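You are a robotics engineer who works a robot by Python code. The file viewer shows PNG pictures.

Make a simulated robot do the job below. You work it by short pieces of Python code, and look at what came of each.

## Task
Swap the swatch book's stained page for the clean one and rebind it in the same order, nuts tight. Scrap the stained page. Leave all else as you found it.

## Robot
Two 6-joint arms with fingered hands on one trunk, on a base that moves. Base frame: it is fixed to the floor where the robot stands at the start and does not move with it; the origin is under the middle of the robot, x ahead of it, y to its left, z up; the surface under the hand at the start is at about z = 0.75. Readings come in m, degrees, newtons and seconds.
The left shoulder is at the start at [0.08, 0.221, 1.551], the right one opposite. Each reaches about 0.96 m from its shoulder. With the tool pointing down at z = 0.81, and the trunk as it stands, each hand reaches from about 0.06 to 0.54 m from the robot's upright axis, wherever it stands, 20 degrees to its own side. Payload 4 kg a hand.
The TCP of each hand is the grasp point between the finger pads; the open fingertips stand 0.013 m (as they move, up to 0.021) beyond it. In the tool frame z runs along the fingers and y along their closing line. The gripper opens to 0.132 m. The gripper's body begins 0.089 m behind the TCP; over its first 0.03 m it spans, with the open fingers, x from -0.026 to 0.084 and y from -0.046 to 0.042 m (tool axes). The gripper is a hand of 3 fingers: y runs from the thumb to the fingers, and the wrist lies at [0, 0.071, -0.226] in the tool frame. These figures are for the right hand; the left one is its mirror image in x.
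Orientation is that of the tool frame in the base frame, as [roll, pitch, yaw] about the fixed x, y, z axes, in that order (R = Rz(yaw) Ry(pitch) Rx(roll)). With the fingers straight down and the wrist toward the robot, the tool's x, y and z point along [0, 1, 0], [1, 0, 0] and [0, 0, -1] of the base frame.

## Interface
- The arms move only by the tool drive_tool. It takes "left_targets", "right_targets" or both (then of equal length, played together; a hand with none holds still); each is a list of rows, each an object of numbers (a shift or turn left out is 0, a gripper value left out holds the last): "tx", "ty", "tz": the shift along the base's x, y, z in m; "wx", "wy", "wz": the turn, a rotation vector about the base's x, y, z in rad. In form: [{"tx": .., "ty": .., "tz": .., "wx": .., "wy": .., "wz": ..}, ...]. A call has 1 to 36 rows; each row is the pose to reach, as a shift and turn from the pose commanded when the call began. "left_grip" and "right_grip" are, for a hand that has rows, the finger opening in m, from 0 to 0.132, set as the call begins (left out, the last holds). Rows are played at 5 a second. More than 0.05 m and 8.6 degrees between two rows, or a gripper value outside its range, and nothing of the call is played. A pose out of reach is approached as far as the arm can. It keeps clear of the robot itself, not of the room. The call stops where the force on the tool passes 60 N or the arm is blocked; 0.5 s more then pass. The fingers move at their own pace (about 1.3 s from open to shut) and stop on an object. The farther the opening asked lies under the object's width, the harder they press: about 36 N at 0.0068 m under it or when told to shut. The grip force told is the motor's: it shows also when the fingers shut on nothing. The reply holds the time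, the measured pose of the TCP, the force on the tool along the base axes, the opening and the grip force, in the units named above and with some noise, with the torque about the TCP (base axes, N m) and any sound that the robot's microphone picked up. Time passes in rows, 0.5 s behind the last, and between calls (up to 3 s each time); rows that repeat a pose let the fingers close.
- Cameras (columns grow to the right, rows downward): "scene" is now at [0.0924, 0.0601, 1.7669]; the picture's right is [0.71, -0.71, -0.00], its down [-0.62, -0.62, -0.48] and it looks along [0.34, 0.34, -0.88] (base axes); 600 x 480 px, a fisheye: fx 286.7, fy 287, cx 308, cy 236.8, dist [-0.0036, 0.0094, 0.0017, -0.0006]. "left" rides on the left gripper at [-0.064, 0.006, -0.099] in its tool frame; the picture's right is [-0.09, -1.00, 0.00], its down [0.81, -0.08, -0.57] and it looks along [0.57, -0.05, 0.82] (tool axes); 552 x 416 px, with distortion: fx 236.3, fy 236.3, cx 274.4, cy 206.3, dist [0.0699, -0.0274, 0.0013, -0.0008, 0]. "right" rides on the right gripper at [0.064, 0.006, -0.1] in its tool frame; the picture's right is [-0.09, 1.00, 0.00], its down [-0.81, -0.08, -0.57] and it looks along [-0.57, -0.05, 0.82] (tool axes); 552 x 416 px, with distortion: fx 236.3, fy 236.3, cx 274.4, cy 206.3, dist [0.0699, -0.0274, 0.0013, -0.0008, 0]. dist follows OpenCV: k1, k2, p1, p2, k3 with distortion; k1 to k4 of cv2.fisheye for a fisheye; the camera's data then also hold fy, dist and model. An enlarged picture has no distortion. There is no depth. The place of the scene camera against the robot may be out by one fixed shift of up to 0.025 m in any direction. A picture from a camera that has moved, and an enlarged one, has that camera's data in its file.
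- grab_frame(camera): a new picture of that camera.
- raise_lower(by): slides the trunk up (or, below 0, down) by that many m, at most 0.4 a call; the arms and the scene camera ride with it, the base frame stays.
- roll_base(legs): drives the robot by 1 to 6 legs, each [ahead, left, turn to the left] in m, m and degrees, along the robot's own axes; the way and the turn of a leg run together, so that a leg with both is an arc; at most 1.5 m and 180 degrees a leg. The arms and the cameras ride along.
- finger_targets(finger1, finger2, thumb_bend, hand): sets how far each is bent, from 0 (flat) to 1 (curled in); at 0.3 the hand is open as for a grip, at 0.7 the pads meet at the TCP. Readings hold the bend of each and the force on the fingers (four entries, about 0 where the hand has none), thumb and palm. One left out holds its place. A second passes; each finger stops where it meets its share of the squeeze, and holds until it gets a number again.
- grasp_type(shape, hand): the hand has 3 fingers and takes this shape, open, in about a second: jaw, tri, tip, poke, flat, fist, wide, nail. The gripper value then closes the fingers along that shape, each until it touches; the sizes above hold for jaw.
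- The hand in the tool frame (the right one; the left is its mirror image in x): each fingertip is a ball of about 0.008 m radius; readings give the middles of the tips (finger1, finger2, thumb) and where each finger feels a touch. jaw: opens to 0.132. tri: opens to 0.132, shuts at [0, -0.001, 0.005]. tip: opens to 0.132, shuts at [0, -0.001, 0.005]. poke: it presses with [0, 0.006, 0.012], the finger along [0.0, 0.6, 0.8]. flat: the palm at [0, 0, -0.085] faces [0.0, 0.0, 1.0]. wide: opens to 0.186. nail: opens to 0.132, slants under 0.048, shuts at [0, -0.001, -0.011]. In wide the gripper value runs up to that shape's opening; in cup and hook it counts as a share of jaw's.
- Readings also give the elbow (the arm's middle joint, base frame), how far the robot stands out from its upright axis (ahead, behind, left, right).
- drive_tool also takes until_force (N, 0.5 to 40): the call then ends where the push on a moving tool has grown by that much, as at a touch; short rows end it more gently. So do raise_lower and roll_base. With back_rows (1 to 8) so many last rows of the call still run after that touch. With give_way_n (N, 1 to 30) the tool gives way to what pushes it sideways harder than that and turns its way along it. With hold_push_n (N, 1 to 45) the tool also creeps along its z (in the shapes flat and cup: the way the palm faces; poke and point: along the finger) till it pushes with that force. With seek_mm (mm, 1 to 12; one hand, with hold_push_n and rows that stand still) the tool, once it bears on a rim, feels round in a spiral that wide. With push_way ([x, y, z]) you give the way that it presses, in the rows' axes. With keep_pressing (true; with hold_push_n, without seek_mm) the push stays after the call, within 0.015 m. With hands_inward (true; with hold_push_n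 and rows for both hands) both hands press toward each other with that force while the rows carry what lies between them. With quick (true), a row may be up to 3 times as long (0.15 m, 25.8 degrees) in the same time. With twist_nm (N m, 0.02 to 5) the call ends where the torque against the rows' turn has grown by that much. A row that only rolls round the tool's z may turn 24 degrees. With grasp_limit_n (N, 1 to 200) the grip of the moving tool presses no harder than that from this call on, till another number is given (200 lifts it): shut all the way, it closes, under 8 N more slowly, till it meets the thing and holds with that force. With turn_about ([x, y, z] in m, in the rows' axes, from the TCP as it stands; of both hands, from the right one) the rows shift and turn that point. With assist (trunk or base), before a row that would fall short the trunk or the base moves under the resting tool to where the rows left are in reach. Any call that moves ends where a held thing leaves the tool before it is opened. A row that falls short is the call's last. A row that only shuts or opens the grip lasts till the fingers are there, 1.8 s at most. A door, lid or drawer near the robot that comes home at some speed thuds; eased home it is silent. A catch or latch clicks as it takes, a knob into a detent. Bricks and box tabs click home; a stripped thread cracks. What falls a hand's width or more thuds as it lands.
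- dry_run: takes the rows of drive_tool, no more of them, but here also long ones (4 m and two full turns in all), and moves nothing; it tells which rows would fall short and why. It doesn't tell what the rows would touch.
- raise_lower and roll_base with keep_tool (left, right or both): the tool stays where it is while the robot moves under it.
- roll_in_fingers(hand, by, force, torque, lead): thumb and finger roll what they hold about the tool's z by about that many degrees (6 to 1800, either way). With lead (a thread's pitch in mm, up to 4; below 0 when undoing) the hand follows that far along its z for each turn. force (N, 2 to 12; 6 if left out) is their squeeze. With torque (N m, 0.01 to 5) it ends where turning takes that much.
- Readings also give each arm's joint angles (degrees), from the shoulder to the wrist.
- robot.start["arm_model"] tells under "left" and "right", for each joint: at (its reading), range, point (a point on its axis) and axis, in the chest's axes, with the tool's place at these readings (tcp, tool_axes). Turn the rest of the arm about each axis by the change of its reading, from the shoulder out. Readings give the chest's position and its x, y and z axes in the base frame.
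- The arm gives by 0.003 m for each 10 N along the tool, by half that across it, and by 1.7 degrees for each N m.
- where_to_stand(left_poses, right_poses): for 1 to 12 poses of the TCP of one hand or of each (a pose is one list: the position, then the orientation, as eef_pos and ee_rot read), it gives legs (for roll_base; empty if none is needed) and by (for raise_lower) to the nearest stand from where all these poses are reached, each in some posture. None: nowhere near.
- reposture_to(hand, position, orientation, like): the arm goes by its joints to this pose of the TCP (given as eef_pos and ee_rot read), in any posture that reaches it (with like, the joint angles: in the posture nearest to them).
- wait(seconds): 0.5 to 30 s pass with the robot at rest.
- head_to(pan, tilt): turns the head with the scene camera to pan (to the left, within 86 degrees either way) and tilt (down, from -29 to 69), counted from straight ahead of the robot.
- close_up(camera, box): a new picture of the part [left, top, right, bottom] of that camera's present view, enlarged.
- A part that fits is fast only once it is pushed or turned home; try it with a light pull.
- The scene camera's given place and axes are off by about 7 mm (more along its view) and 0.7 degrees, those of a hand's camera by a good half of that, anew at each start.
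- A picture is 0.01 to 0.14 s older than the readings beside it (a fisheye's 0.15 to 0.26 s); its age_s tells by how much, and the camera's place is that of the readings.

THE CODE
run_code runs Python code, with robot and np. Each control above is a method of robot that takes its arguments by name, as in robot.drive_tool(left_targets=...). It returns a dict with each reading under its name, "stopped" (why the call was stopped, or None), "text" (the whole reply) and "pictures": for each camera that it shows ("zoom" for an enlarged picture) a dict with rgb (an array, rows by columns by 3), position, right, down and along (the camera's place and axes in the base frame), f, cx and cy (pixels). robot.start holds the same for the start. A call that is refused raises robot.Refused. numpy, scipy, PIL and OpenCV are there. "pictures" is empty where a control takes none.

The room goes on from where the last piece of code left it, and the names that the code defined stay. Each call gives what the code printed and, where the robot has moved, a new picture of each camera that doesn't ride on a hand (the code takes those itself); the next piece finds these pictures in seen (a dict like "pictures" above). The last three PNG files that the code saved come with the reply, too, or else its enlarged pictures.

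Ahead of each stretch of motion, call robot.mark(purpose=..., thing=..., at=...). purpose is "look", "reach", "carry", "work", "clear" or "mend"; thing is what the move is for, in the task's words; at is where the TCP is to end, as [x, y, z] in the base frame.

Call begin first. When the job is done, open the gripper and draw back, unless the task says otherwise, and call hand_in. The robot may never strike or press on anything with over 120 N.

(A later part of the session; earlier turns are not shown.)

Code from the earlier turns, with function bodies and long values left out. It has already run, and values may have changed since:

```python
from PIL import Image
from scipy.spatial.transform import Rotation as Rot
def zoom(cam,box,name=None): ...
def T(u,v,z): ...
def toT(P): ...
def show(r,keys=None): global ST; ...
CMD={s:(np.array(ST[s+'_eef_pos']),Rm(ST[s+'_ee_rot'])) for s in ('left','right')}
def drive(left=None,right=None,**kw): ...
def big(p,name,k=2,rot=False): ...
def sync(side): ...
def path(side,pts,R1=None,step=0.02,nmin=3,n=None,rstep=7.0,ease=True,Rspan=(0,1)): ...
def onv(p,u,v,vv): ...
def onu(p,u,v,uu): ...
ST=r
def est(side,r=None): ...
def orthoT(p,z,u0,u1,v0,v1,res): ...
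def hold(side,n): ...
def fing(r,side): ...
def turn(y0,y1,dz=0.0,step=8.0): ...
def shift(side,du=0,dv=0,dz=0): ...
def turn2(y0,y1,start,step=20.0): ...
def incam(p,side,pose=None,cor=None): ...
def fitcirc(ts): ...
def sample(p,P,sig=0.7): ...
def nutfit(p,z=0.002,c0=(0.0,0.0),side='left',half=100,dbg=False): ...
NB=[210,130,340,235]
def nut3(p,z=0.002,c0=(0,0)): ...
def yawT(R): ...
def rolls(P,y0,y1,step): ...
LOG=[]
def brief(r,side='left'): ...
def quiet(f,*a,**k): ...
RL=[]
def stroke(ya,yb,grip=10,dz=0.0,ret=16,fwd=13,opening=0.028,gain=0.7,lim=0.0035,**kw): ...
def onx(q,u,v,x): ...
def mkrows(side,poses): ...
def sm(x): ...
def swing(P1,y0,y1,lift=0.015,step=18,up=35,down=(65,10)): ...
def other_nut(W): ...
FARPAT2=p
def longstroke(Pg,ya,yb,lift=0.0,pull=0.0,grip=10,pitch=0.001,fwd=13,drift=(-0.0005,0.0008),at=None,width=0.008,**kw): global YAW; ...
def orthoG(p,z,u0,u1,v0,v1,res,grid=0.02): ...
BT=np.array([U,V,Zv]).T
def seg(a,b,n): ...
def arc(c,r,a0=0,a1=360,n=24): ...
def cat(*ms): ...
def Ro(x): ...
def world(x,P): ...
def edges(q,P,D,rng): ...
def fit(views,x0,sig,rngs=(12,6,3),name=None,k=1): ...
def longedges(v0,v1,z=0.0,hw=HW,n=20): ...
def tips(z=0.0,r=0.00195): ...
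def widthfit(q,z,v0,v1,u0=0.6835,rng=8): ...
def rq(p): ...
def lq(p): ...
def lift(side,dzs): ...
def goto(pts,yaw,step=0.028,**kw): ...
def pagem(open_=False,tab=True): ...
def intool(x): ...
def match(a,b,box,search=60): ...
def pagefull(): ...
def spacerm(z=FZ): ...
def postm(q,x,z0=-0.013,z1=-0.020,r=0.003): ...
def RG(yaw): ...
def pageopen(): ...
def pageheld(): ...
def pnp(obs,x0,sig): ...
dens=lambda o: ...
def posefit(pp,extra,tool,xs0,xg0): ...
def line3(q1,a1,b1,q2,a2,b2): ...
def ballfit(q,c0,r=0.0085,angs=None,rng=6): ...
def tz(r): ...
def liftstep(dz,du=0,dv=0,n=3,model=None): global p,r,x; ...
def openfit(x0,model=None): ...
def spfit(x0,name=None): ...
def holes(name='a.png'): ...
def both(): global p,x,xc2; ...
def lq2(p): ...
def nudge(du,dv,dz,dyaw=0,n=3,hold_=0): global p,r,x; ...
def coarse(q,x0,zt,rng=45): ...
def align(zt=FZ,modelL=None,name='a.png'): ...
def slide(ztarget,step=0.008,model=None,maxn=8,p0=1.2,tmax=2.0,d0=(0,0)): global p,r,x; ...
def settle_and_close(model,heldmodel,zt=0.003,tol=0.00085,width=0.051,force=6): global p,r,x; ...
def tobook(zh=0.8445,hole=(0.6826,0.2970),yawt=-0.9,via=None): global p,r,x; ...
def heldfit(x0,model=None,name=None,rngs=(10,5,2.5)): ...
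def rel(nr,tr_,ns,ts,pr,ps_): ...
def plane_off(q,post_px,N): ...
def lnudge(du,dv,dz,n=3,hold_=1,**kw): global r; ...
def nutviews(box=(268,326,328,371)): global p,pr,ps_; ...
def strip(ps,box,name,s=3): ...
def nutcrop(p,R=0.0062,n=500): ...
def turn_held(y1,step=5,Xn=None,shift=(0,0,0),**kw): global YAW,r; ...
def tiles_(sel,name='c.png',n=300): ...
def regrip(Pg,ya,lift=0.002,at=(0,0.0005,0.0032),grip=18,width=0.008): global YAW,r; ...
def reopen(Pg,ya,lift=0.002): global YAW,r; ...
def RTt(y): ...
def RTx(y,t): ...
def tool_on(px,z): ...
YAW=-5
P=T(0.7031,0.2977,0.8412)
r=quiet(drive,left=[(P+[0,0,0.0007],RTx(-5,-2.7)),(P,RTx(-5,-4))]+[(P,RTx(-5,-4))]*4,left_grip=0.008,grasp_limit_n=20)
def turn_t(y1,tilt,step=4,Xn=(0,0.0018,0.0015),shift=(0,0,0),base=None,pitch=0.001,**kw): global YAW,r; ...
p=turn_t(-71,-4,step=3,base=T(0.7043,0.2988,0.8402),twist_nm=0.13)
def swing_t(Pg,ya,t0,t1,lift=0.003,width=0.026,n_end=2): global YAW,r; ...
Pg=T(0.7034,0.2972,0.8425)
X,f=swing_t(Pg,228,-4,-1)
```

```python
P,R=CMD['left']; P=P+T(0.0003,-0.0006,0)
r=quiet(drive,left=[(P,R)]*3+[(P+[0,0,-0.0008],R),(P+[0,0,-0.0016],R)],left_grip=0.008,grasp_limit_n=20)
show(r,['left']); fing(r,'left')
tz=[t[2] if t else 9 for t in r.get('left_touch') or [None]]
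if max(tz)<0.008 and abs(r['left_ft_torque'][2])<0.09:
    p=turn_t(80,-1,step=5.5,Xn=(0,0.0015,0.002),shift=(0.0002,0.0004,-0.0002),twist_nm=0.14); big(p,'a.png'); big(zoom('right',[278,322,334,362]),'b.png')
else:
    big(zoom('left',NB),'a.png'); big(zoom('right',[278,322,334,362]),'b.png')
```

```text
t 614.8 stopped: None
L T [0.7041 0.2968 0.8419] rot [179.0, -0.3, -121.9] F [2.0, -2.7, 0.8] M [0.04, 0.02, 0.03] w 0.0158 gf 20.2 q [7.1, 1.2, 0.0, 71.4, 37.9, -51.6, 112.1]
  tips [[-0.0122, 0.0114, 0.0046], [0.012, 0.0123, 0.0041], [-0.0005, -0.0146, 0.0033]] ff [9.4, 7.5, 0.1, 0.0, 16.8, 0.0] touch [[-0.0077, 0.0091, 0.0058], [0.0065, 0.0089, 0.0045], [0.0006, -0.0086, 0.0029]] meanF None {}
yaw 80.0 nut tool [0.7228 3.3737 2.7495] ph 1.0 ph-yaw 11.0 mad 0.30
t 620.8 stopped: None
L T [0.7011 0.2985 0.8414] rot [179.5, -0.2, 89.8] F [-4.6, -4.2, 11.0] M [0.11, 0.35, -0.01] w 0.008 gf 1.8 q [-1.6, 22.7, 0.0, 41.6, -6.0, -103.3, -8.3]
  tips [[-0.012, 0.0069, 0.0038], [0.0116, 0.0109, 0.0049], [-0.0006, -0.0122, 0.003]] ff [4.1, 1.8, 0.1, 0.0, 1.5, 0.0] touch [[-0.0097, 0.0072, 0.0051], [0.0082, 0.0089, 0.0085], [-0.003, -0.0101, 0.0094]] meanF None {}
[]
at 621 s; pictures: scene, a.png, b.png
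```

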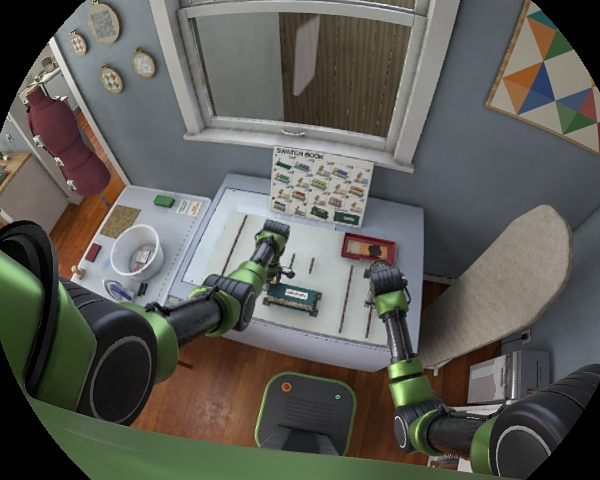

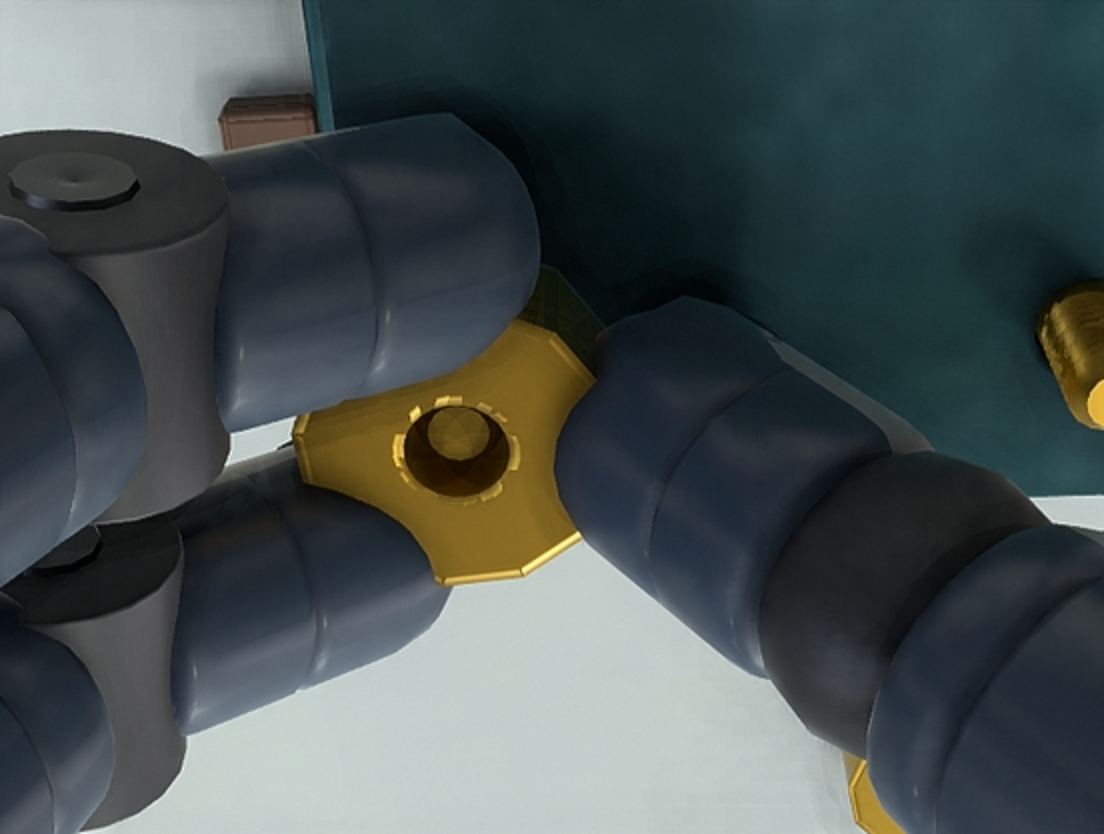

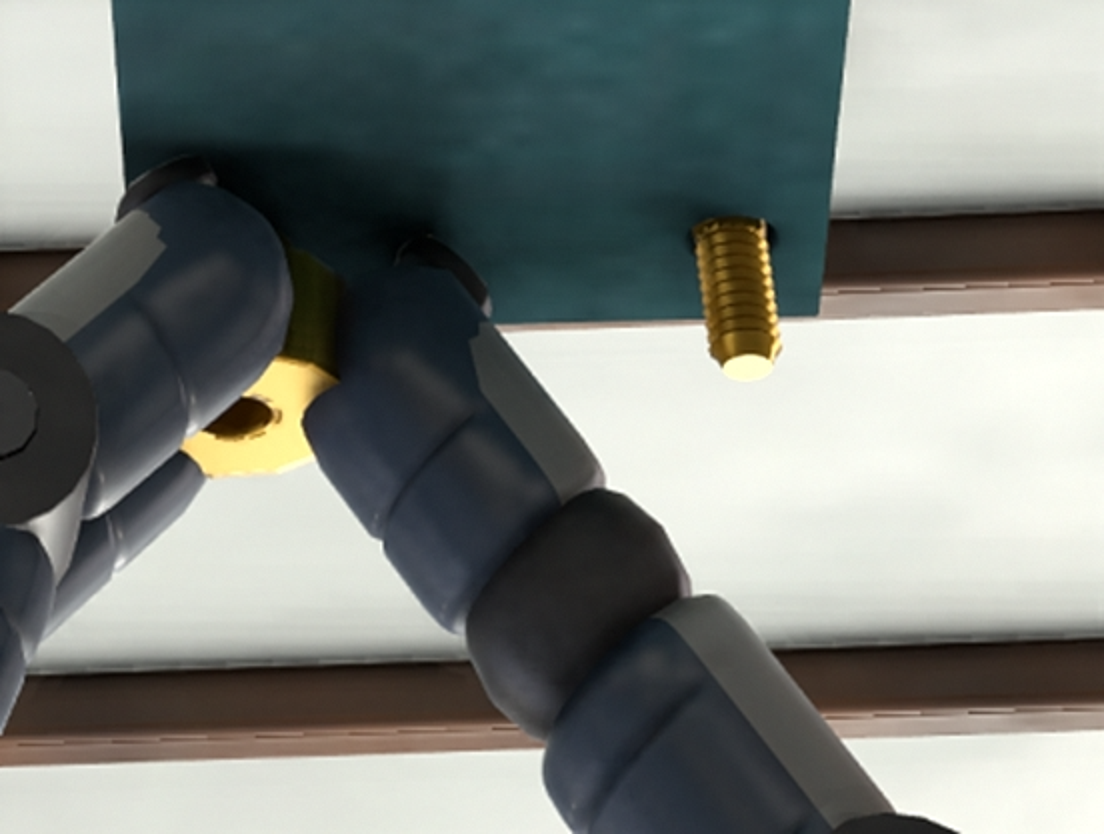

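```python
P,R=CMD['left']; Pg=T(0.7036,0.2982,0.8430)
robot.mark(purpose="work",thing="tighten far nut",at=[float(x) for x in Pg])
ps=[(P+[0,0,0.002],R),(P+[0,0,0.0035],R)]
n=7
for i,(p_,R_) in enumerate(rolls(Pg,80,5,11)):
    t=(i+1)/7; ps.append((P+(Pg-P)*[sm(t),sm(t),0]+[0,0,0.0035+(Pg[2]-P[2]-0.0035)*sm(t)],R_@Rot.from_euler('x',-1-3*t,degrees=True).as_matrix()))
r=quiet(drive,left=ps+[ps[-1]]*2,left_grip=0.026,quick=True); YAW=5
show(r,['left']); fing(r,'left')
p=zoom('left',NB); X,f=nut3(p); P,R=CMD['left']; LOG.append((toT(P+R@X),p)); print(X*1e3,f['ph'],(f['ph']-YAW)%30,f['mad'],toT(P+R@X)); big(p,'a.png'); big(zoom('right',[278,322,334,362]),'b.png')
def worldcrop(p,n=300,R_=0.0055):
    X,f=nut3(p); q=f['q']
    # rectified in the table frame: up = +u, left = +v
    Rc=np.stack([p['right'],p['down'],p['along']],1); Rq=np.stack([q['right'],q['down'],q['along']],1); Rt=Rc@Rq.T
    g=np.linspace(R_,-R_,n); W=g[:,None,None]*(BT[:,0])[None,None,:]+g[None,:,None]*(BT[:,1])[None,None,:]
    s=sample(q,X+W@Rt); s=s/np.percentile(s,70)*170
    return np.clip(s,0,255).astype(np.uint8)
sel=[FARPAT2]+[LOG[i][1] for i in (25,29)]+[l[1] for l in LOG[-6:] ]
ims=[]
for p_ in sel:
    try: ims.append(worldcrop(p_))
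    except Exception as e: print(e); ims.append(np.zeros((300,300,3),np.uint8))
ims+=[np.zeros((300,300,3),np.uint8)]*(10-len(ims))
Image.fromarray(np.concatenate([np.concatenate(ims[:5],1),np.concatenate(ims[5:],1)],0)).save('c.png')
```

```text
t 623.3 stopped: None
L T [0.7035 0.299  0.8425] rot [176.0, -0.3, 15.0] F [0.2, -1.1, -0.1] M [0.02, -0.02, -0.01] w 0.0264 gf 0.1 q [-7.6, 9.7, 0.0, 61.7, -35.6, -81.6, -69.2]
  tips [[-0.0123, 0.0208, 0.0048], [0.0115, 0.0212, 0.0056], [-0.0006, -0.022, 0.0042]] ff [0.0, 0.1, 0.0, 0.1, 0.0, 0.1] touch None meanF [0.24, -0.15, 0.19] {}
[0.3392 0.7389 4.3219] 17.66079511704412 12.66079511704412 0.057977650218069346 [0.704  0.2972 0.8387]
at 623 s; pictures: scene, a.png, b.png, c.png
```

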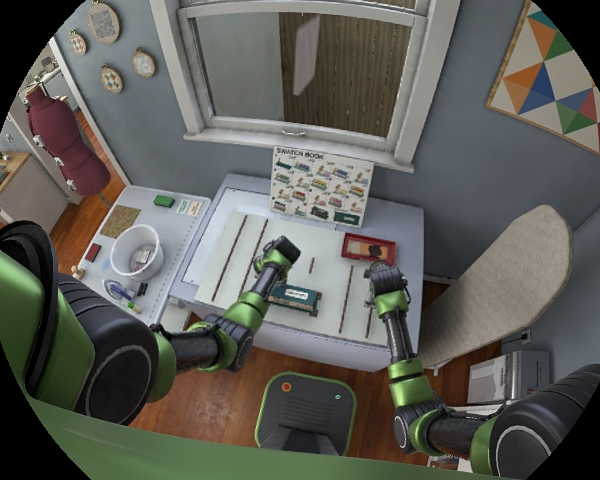

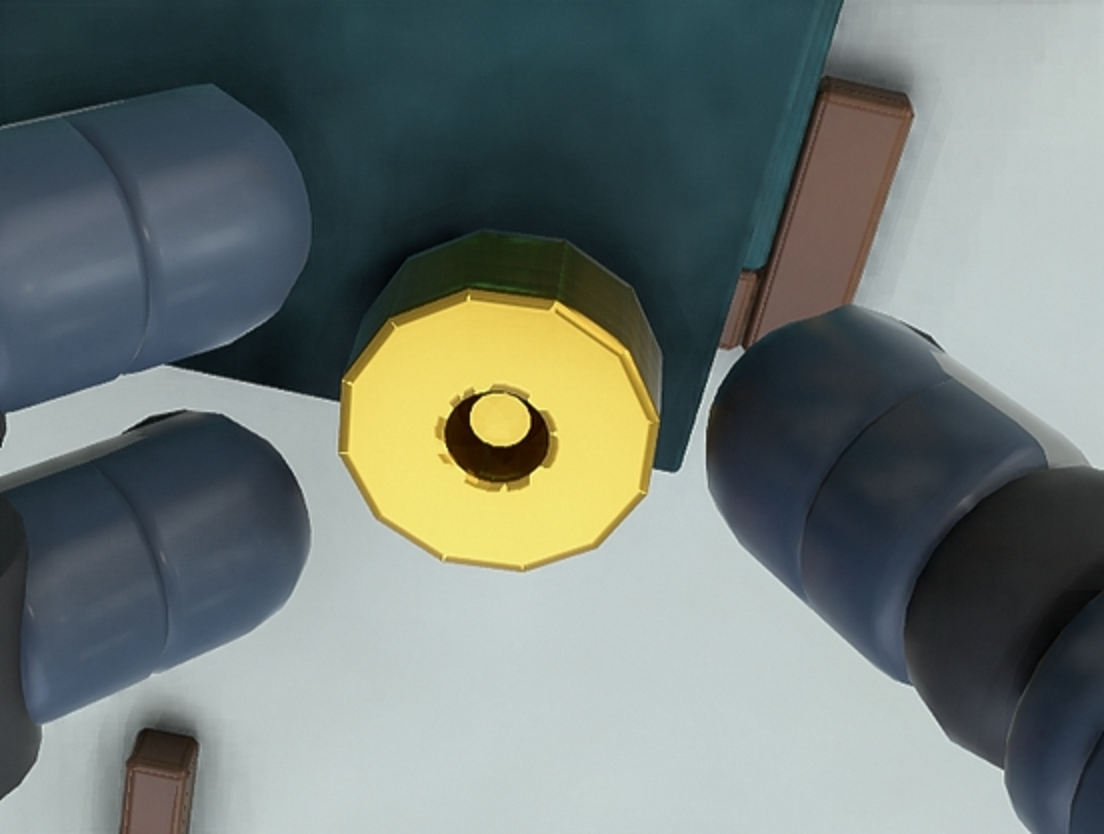

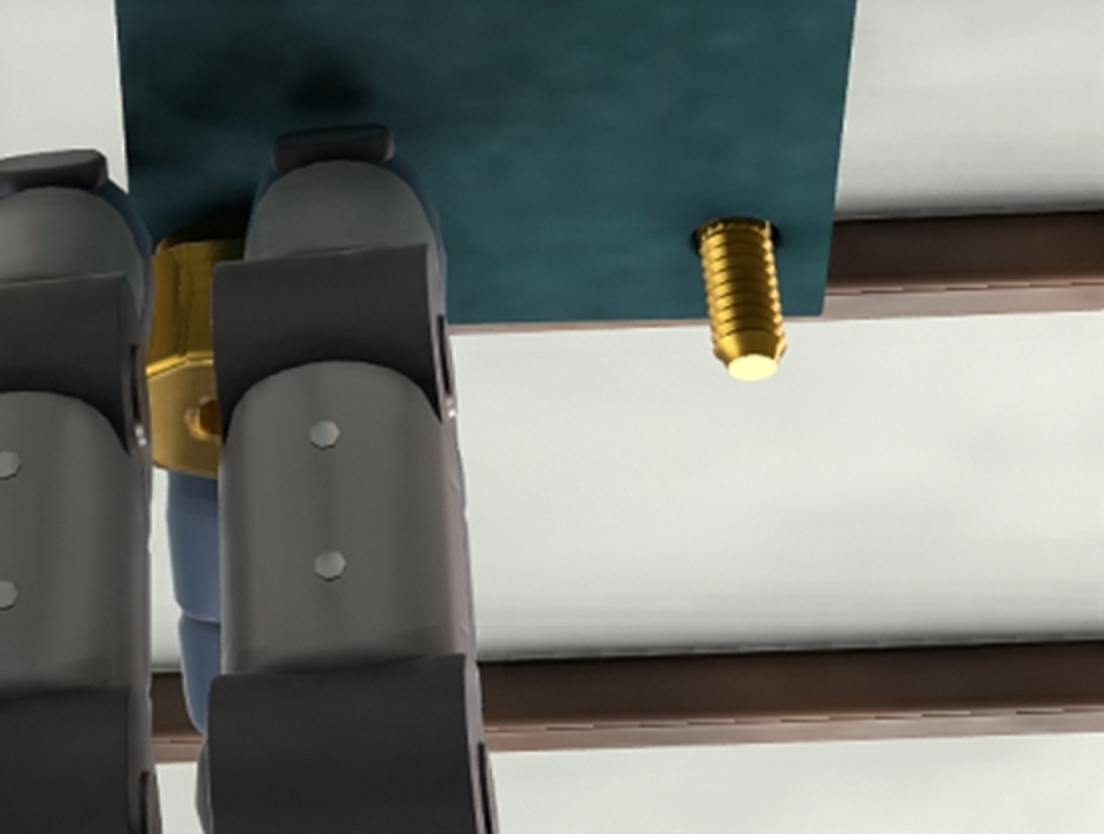

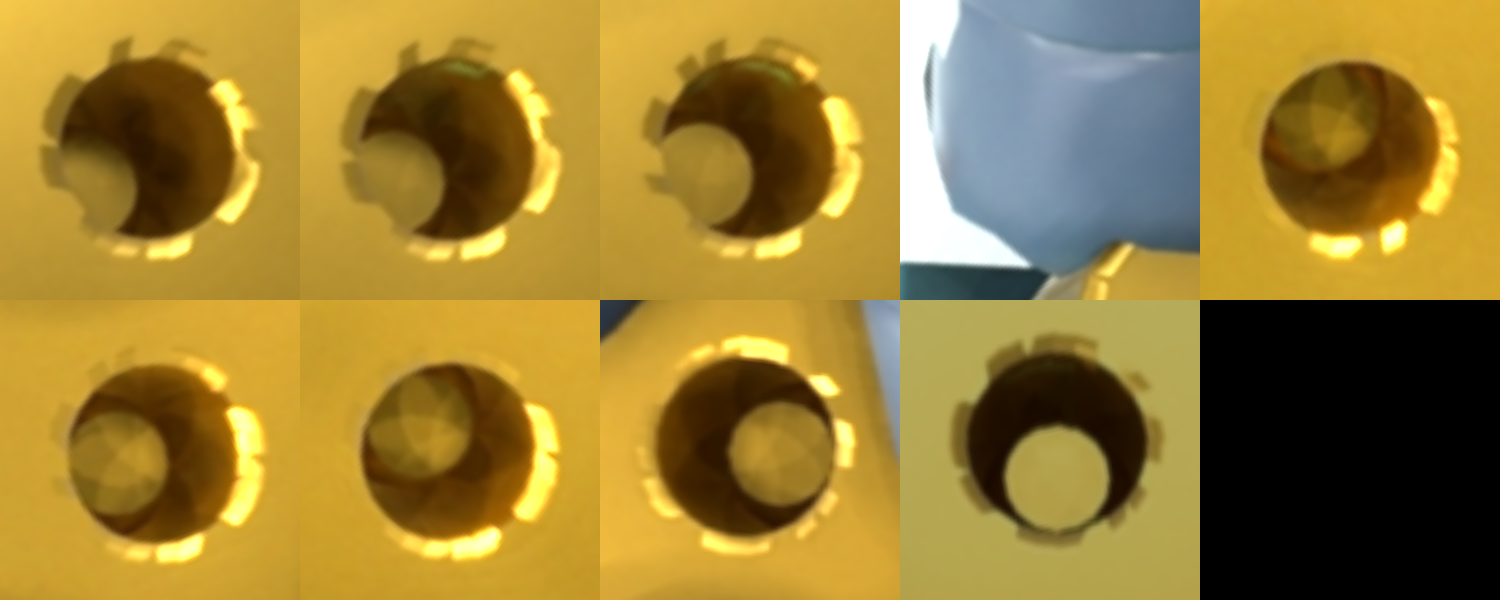

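```python
def enh(p,box,s=6,g=0.5):
    a=p['rgb'][box[1]:box[3],box[0]:box[2]].astype(float)/255; a=(a**g*255).clip(0,255).astype(np.uint8)
    return np.array(Image.fromarray(a).resize((a.shape[1]*s,a.shape[0]*s),Image.BICUBIC))
now=zoom('right',[278,322,334,362])
B=(60,95,195,175)
rows_=[np.concatenate([enh(RL[9],B,5),enh(RL[12],B,5)],1),np.concatenate([enh(RL[14],B,5),enh(RL[15],B,5)],1),np.concatenate([enh(RL[16],B,5),enh(now,B,5)],1)]
Image.fromarray(np.concatenate(rows_,0)).save('a.png')
print(list(ST.keys()))
```

```text
['stopped', 'text', 't', 'left_eef_pos', 'left_ee_rot', 'left_wrist_force', 'left_mean force', 'left_ft_torque', 'left_grip_width', 'left_finger_force', 'left_shape', 'left_bend', 'left_finger forces', 'left_fingertips', 'left_joint angles', 'left_elbow', 'right_eef_pos', 'right_ee_rot', 'right_wrist_force', 'right_mean force', 'right_ft_torque', 'right_grip_width', 'right_finger_force', 'right_shape', 'right_bend', 'right_finger forces', 'right_fingertips', 'right_joint angles', 'right_elbow', "left joints allow a turn about the tool's z of", 'trunk travel left (down, up)', 'robot x, y, heading', 'stands out', 'chest position', 'chest axes', 'head pan, tilt', 'pictures']
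at 623 s; pictures: a.png
```

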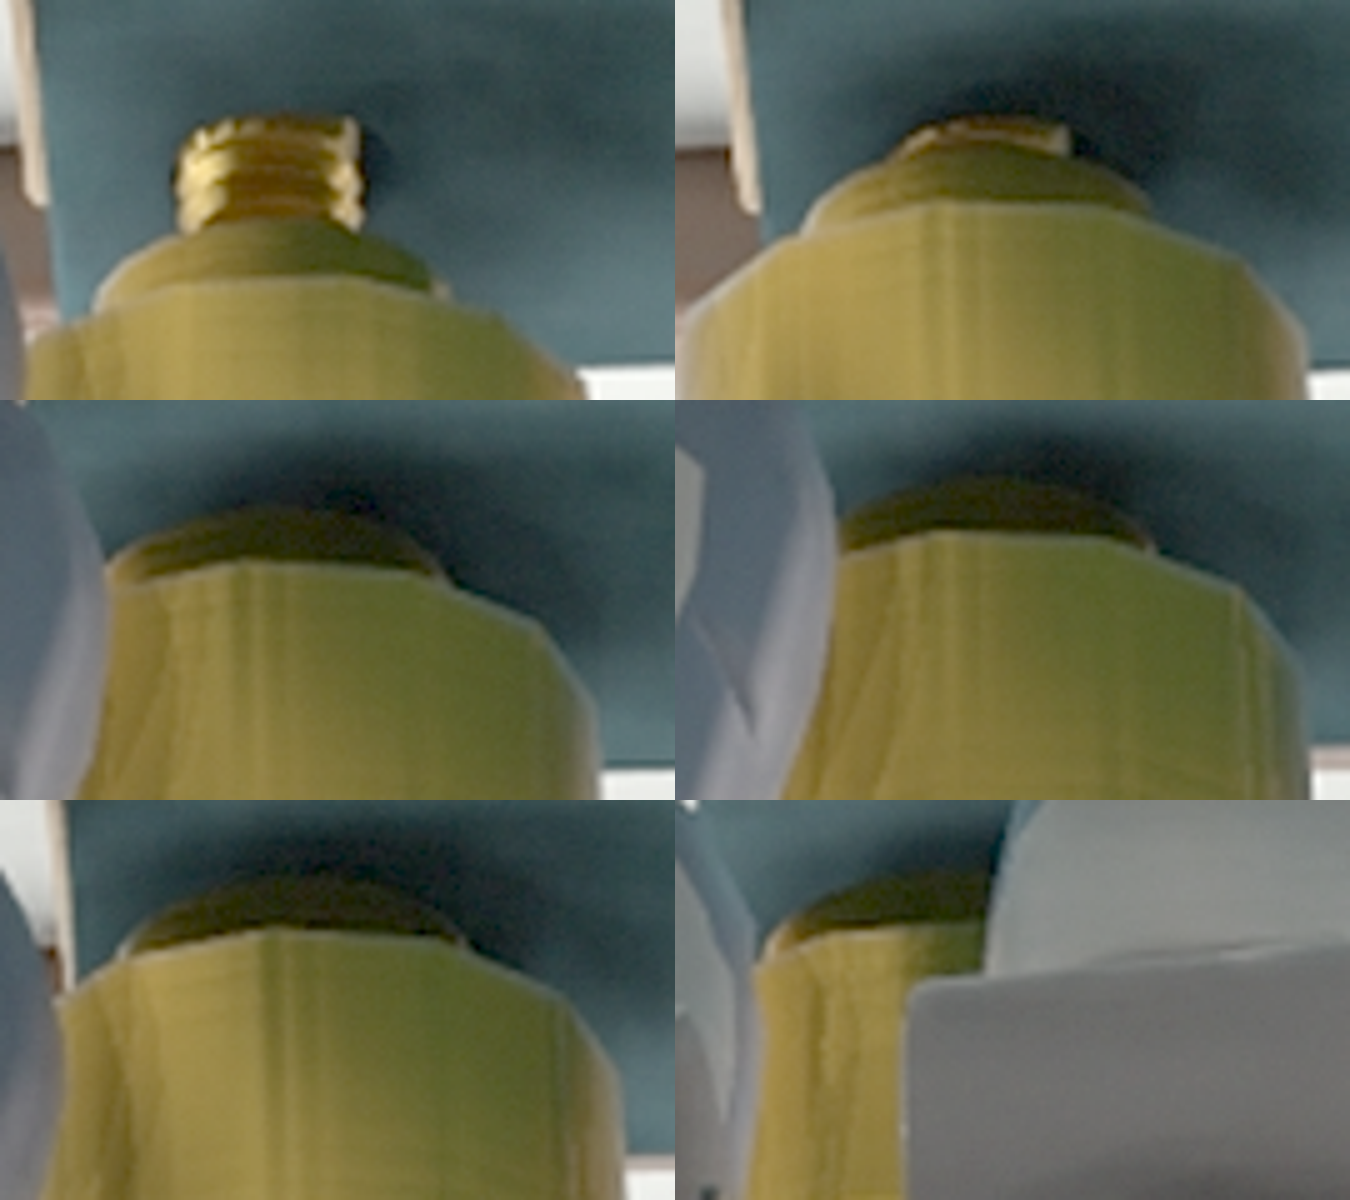

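```python
SND=[]
_dt=robot.drive_tool
KNOWN=set(ST.keys())|{'left_touch','right_touch'}
def extra(r):
    e={k:r[k] for k in r if k not in KNOWN}
    if e: print('EXTRA',e)
P0=CMD['left'][0]; P=T(0.7037,0.2975,0.8408)
r=quiet(drive,left=[(P0+(P-P0)*0.5,RTx(1,-4)),(P,RTx(-3,-4)),(P,RTx(-3,-4))]); YAW=-3; extra(r)
r=quiet(drive,left=[(P,RTx(-3,-4))]*3+[(P+[0,0,-0.0006],RTx(-3,-4)),(P+[0,0,-0.001],RTx(-3,-4))],left_grip=0.008,grasp_limit_n=20); extra(r)
show(r,['left']); fing(r,'left')
p=zoom('left',NB); X,f=nut3(p); print(X*1e3,f['ph'],(f['ph']-YAW)%30,f['mad'])
p=turn_t(-30,-4,step=3,twist_nm=0.06); extra(r); big(p,'a.png'); big(zoom('right',[278,322,334,362]),'b.png')
```

```text
t 626.0 stopped: None
L T [0.704  0.2988 0.841 ] rot [176.1, -0.2, 7.5] F [-0.4, 0.7, 1.6] M [0.13, 0.02, 0.01] w 0.0117 gf 18.9 q [-7.8, 8.7, 0.0, 62.6, -37.1, -77.4, -74.9]
  tips [[-0.0113, 0.0109, 0.0039], [0.0119, 0.0102, 0.0044], [-0.0001, -0.0123, 0.0022]] ff [9.0, 7.8, 0.0, 0.1, 15.6, 0.0] touch [[-0.0092, 0.0084, 0.0053], [0.009, 0.0065, 0.0042], [0.0029, -0.0107, 0.0106]] meanF None {}
[-1.3123  2.2296 -0.2065] 11.36082999398669 14.36082999398669 0.866793772595611
yaw -4.7 nut tool [18.963  -7.7241 22.6276] ph 7.5 ph-yaw 12.2 mad 0.71
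t 626.8 stopped: stopped in row 3 (left hand): the torque grew by the amount asked; the commanded pose is now the measured one
L T [0.7047 0.2999 0.8395] rot [176.5, 0.0, 5.3] F [0.7, 5.8, 0.0] M [-0.09, 0.03, 0.01] w 0.0099 gf 19.3 q [-7.9, 8.4, 0.0, 63.0, -37.7, -76.5, -76.6]
  tips [[-0.0118, 0.0099, 0.0028], [0.0118, 0.0062, 0.0035], [0.0003, -0.0086, 0.0006]] ff [9.1, 8.0, 0.1, 0.1, 13.6, 0.1] touch [[-0.0096, 0.0071, 0.0026], [0.0081, 0.0079, 0.0044], [-0.0003, -0.0057, 0.0021]] meanF None {}
[]
EXTRA {'stopped in row 3 (left hand)': 'the torque grew by the amount asked; the commanded pose is now the measured one'}
at 627 s; pictures: scene, a.png, b.png
```

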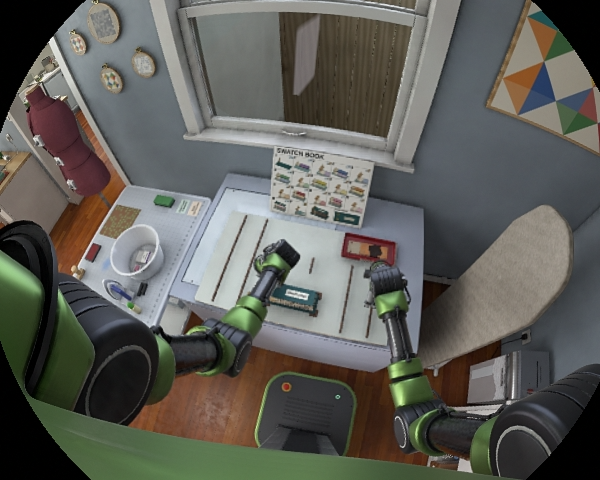

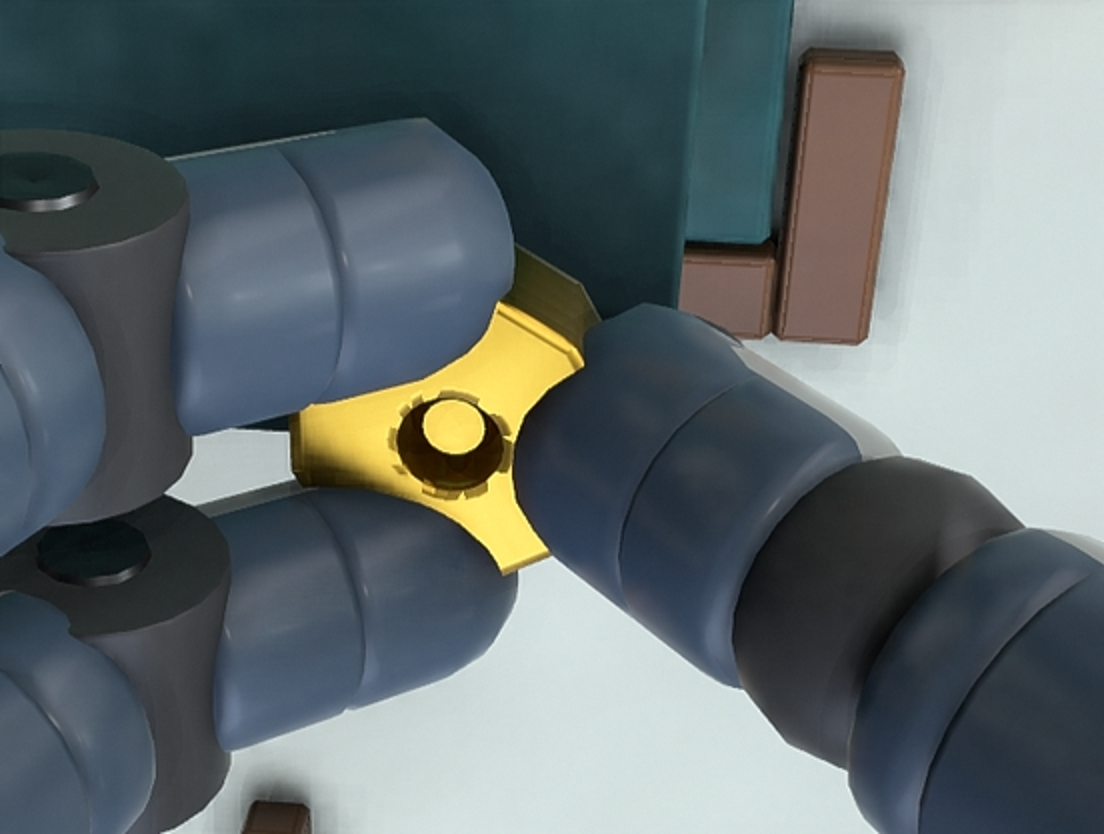

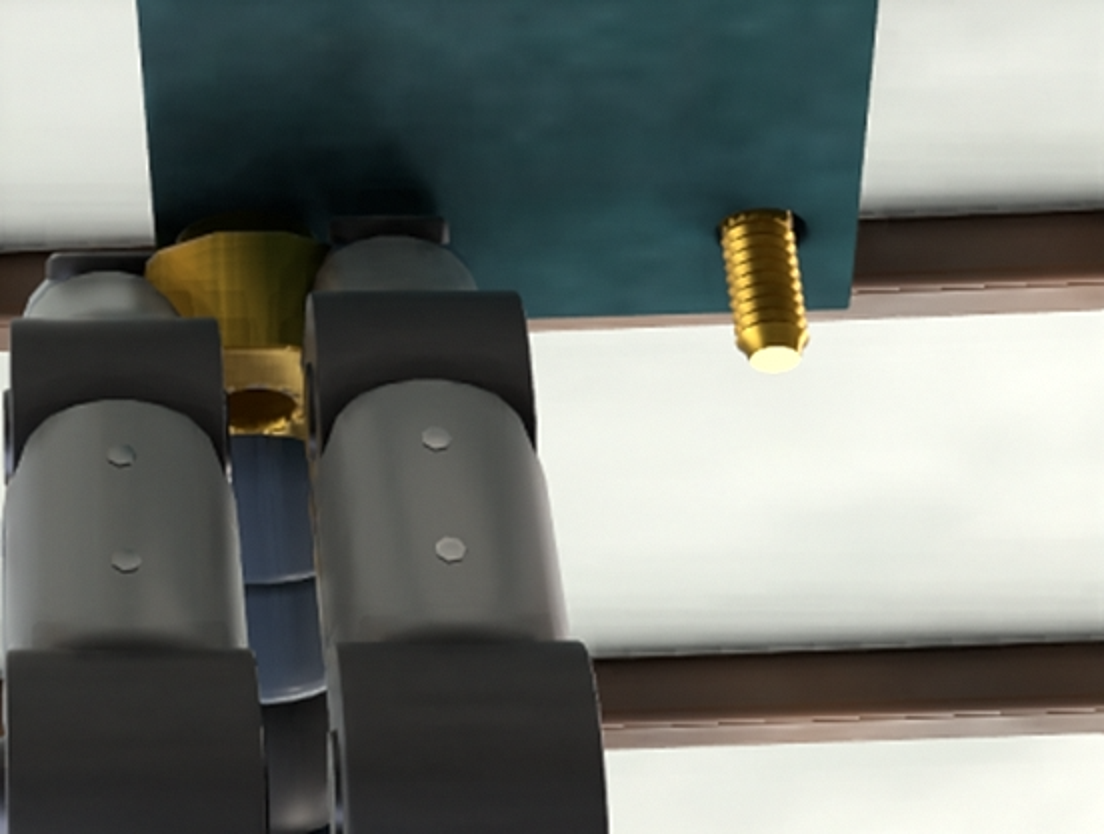

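```python
P=T(0.7037,0.2976,0.8414)
r=quiet(drive,left=[(CMD['left'][0]+[0,0,0.001],RTx(-4.7,-3.7)),(P,RTx(-4,-3.5)),(P,RTx(-4,-3.5)),(P,RTx(-4,-3.5))],left_grip=0.023); YAW=-4; extra(r)
p=zoom('left',NB); X,f=nut3(p); print('free',X*1e3,f['ph'],(f['ph']-YAW)%30,f['mad'],r.get('left_mean force'),toT(r['left_eef_pos']))
big(p,'c.png')
r=quiet(drive,left=[(P,RTx(-4,-3.5))]*3+[(P+[0,0,-0.0008],RTx(-4,-3.5))]*2,left_grip=0.008,grasp_limit_n=13); extra(r)
show(r,['left']); fing(r,'left')
p=zoom('left',NB); X,f=nut3(p); print(X*1e3,f['ph'],(f['ph']-YAW)%30,f['mad']); big(p,'a.png'); big(zoom('right',[278,322,334,362]),'b.png')
```

```text
free [ 0.5366 -0.351   3.4856] 21.8821349323106 25.8821349323106 0.05727261337426948 [0.54, 0.14, 0.03] [0.7023 0.2953 0.8412]
t 630.2 stopped: None
L T [0.7049 0.2987 0.8424] rot [176.5, -0.1, 5.8] F [-0.6, 4.4, 0.4] M [0.03, 0.01, -0.06] w 0.0144 gf 13.4 q [-8.2, 8.4, 0.0, 63.2, -37.4, -77.2, -76.0]
  tips [[-0.0122, 0.0117, 0.0044], [0.0121, 0.0116, 0.0039], [-0.0007, -0.0154, 0.0034]] ff [3.0, 4.5, 0.0, 0.0, 11.2, 0.1] touch [[-0.0057, 0.0076, 0.0027], [0.0072, 0.0072, 0.0042], [-0.0008, -0.0085, 0.0042]] meanF None {}
[-0.2111  1.1773  2.0512] 19.36672982746164 23.36672982746164 0.07603918727993285
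at 630 s; pictures: scene, c.png, a.png, b.png
```

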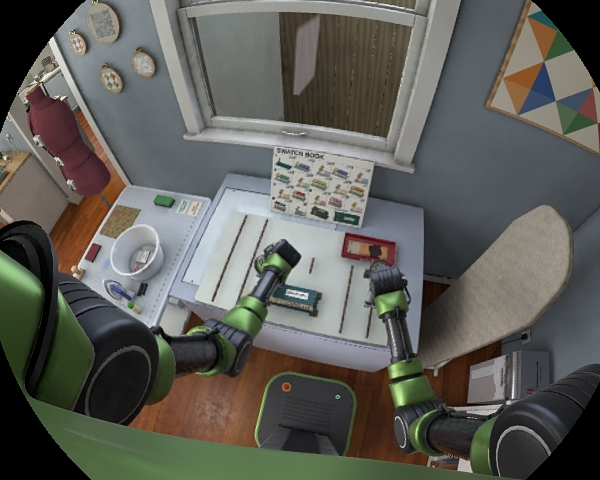

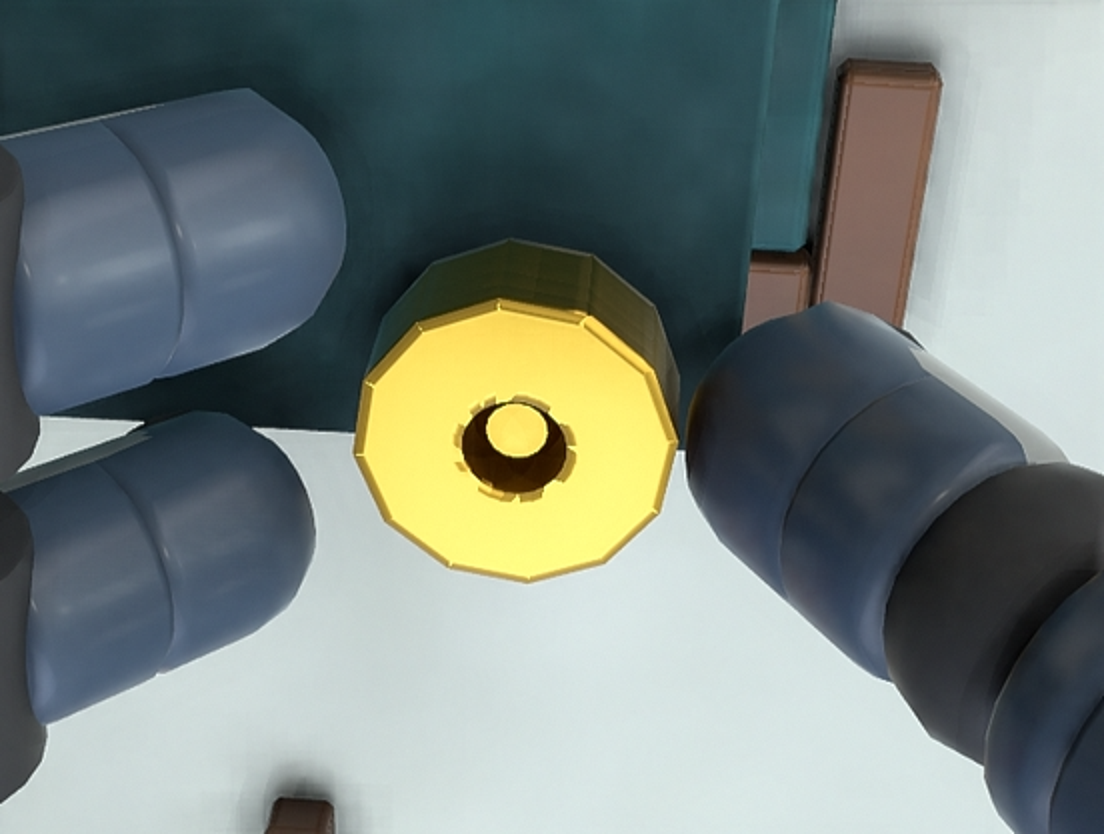

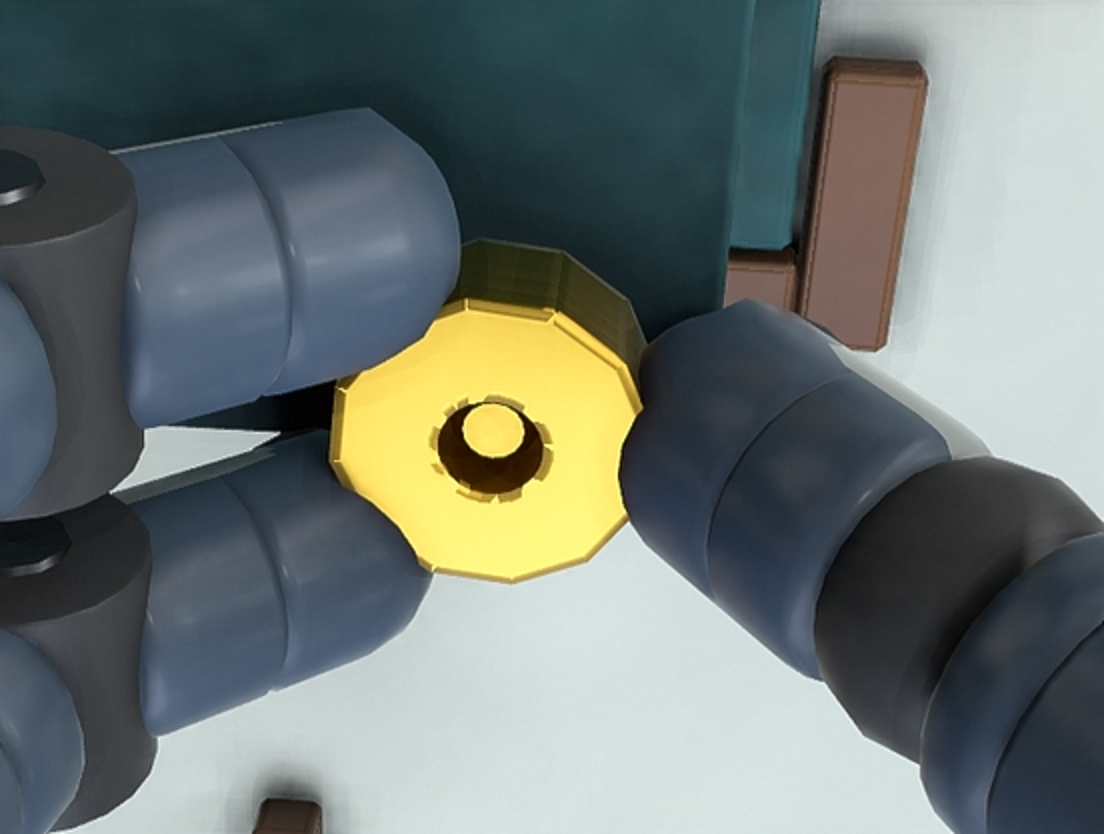

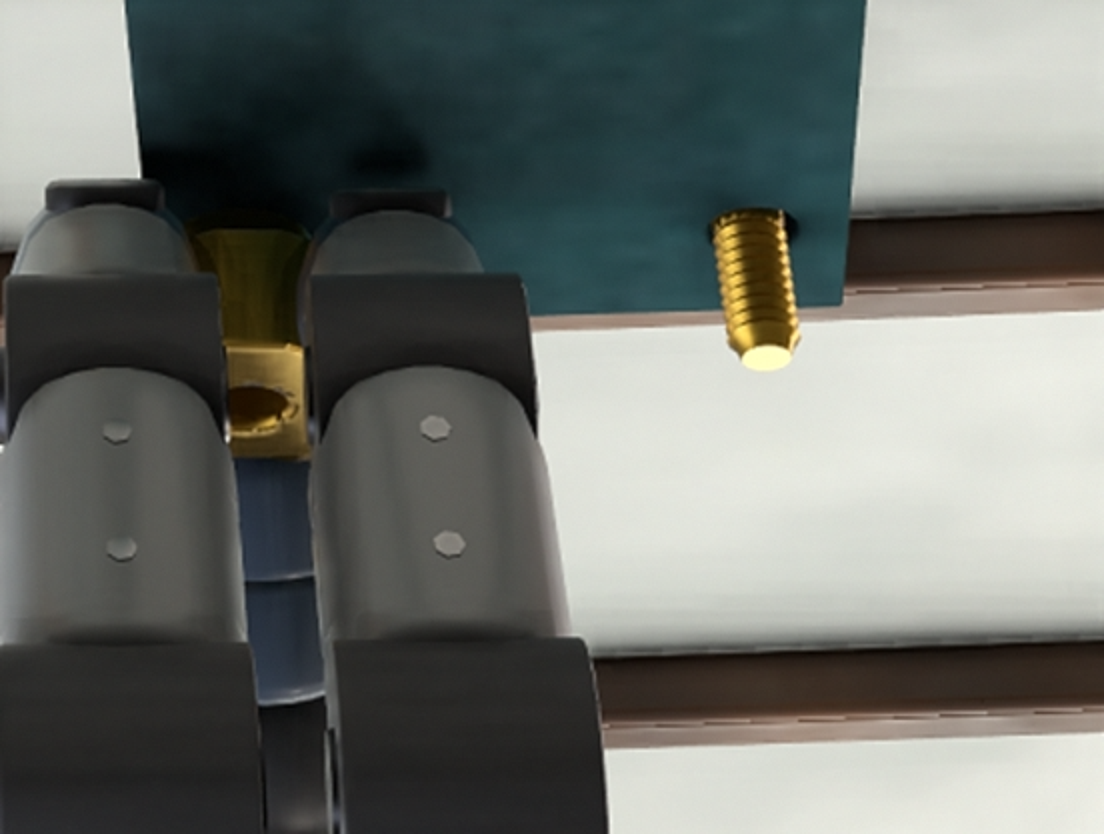

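```python
p=turn_t(-71,-3.5,step=4,Xn=(0,0.0012,0.002),shift=(0,0.001,-0.0002),twist_nm=0.14); extra(r); big(p,'a.png'); big(zoom('right',[278,322,334,362]),'b.png')
```

```text
yaw -71.0 nut tool [-3.597  -8.0016  7.3624] ph 8.7 ph-yaw 19.7 mad 1.07
t 634.2 stopped: None
L T [0.7063 0.2973 0.8411] rot [176.4, -0.3, -60.9] F [1.8, 1.5, 0.4] M [0.04, -0.02, 0.06] w 0.0094 gf 8.4 q [-3.0, 0.0, 0.0, 73.2, -19.6, -40.1, -147.1]
  tips [[-0.0113, 0.0076, 0.0028], [0.0123, 0.0077, 0.0041], [0.0, -0.0098, 0.0019]] ff [2.6, 6.6, 0.0, 0.0, 8.1, 0.0] touch [[-0.0085, 0.009, 0.0027], [0.0091, 0.0087, 0.0056], [0.0009, -0.007, 0.0036]] meanF None {}
[]
at 634 s; pictures: scene, a.png, b.png
```

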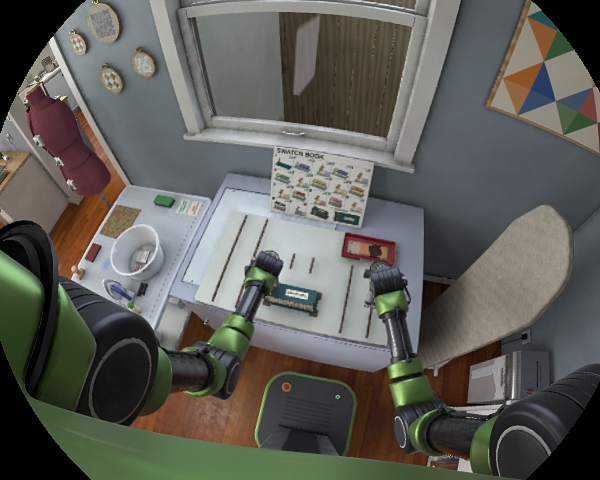

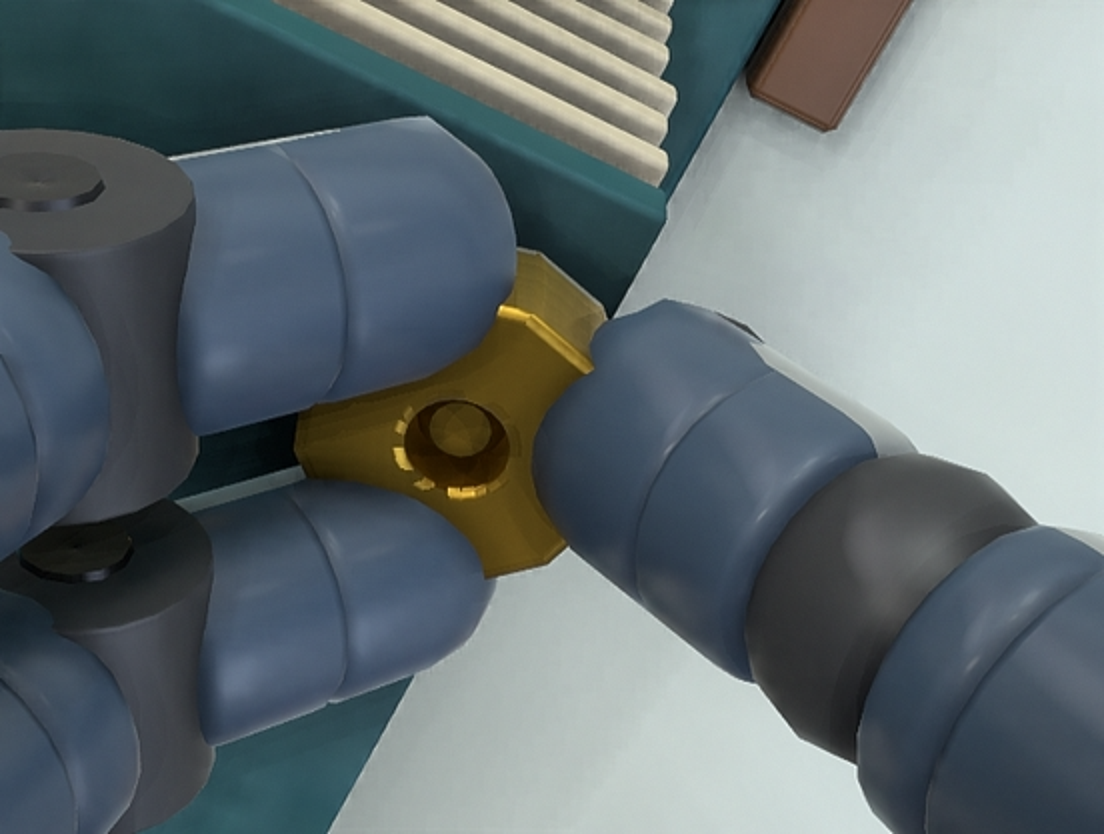

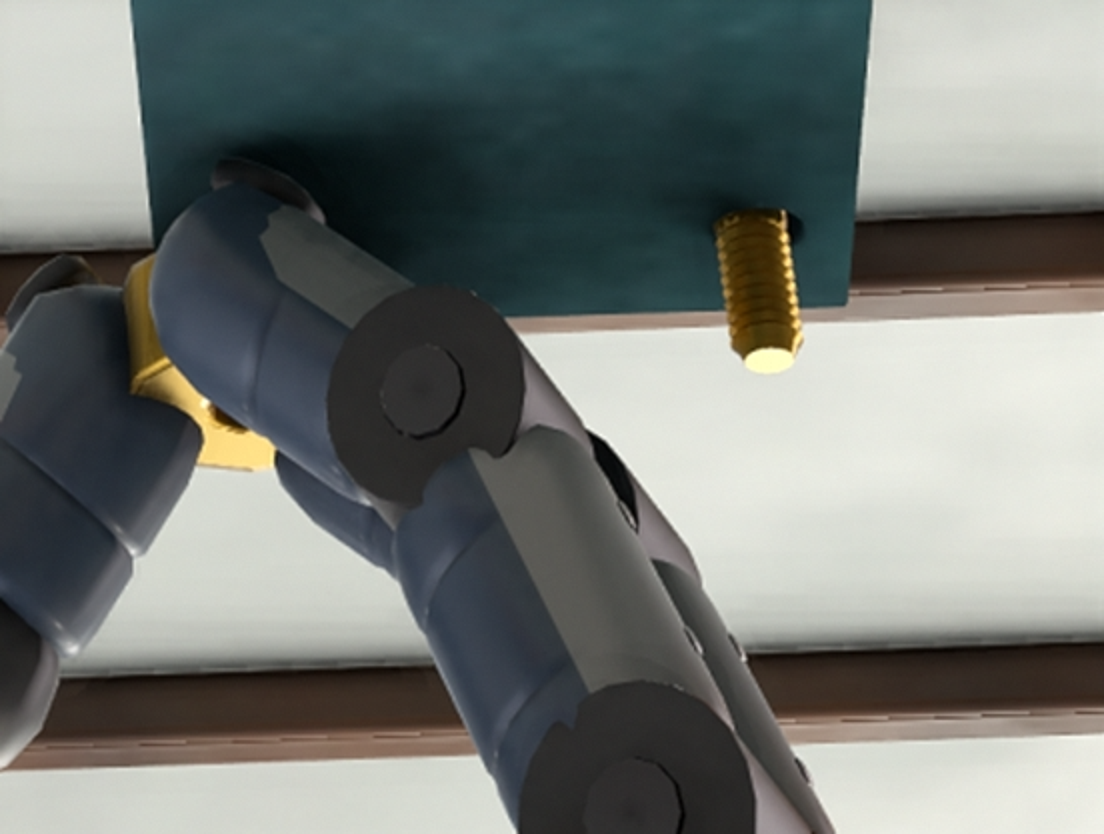

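```python
PREV=zoom('left',NB)
P,R=CMD['left']
r=quiet(drive,left=[(P+[0,0,0.0008],R),(P+[0,0,0.0016],RTx(-66,-3)),(P+T(-0.0008,0,0.002),RTx(-60,-2.5)),(P+T(-0.0008,0,0.002),RTx(-60,-2.5))],left_grip=0.026); YAW=-60; extra(r)
p=zoom('left',NB); X,f=nut3(p); P,R=CMD['left']; LOG.append((toT(P+R@X),p)); print(X*1e3,f['ph'],(f['ph']-YAW)%30,f['mad'],toT(P+R@X),toT(r['left_eef_pos'])); big(p,'a.png'); big(zoom('right',[278,322,334,362]),'b.png')
i623=[i for i,l in enumerate(LOG) if l[0] is not None][-2]
sel=[FARPAT2,LOG[25][1],LOG[29][1],LOG[i623][1],p]
Image.fromarray(np.concatenate([worldcrop(p_) for p_ in sel],1)).save('c.png')
```

```text
[0.6917 0.8772 6.1556] 2.94267848478209 2.9426784847820926 0.03793826864631651 [0.7034 0.2965 0.8361] [0.7033 0.297  0.8436]
at 636 s; pictures: scene, a.png, b.png, c.png
```

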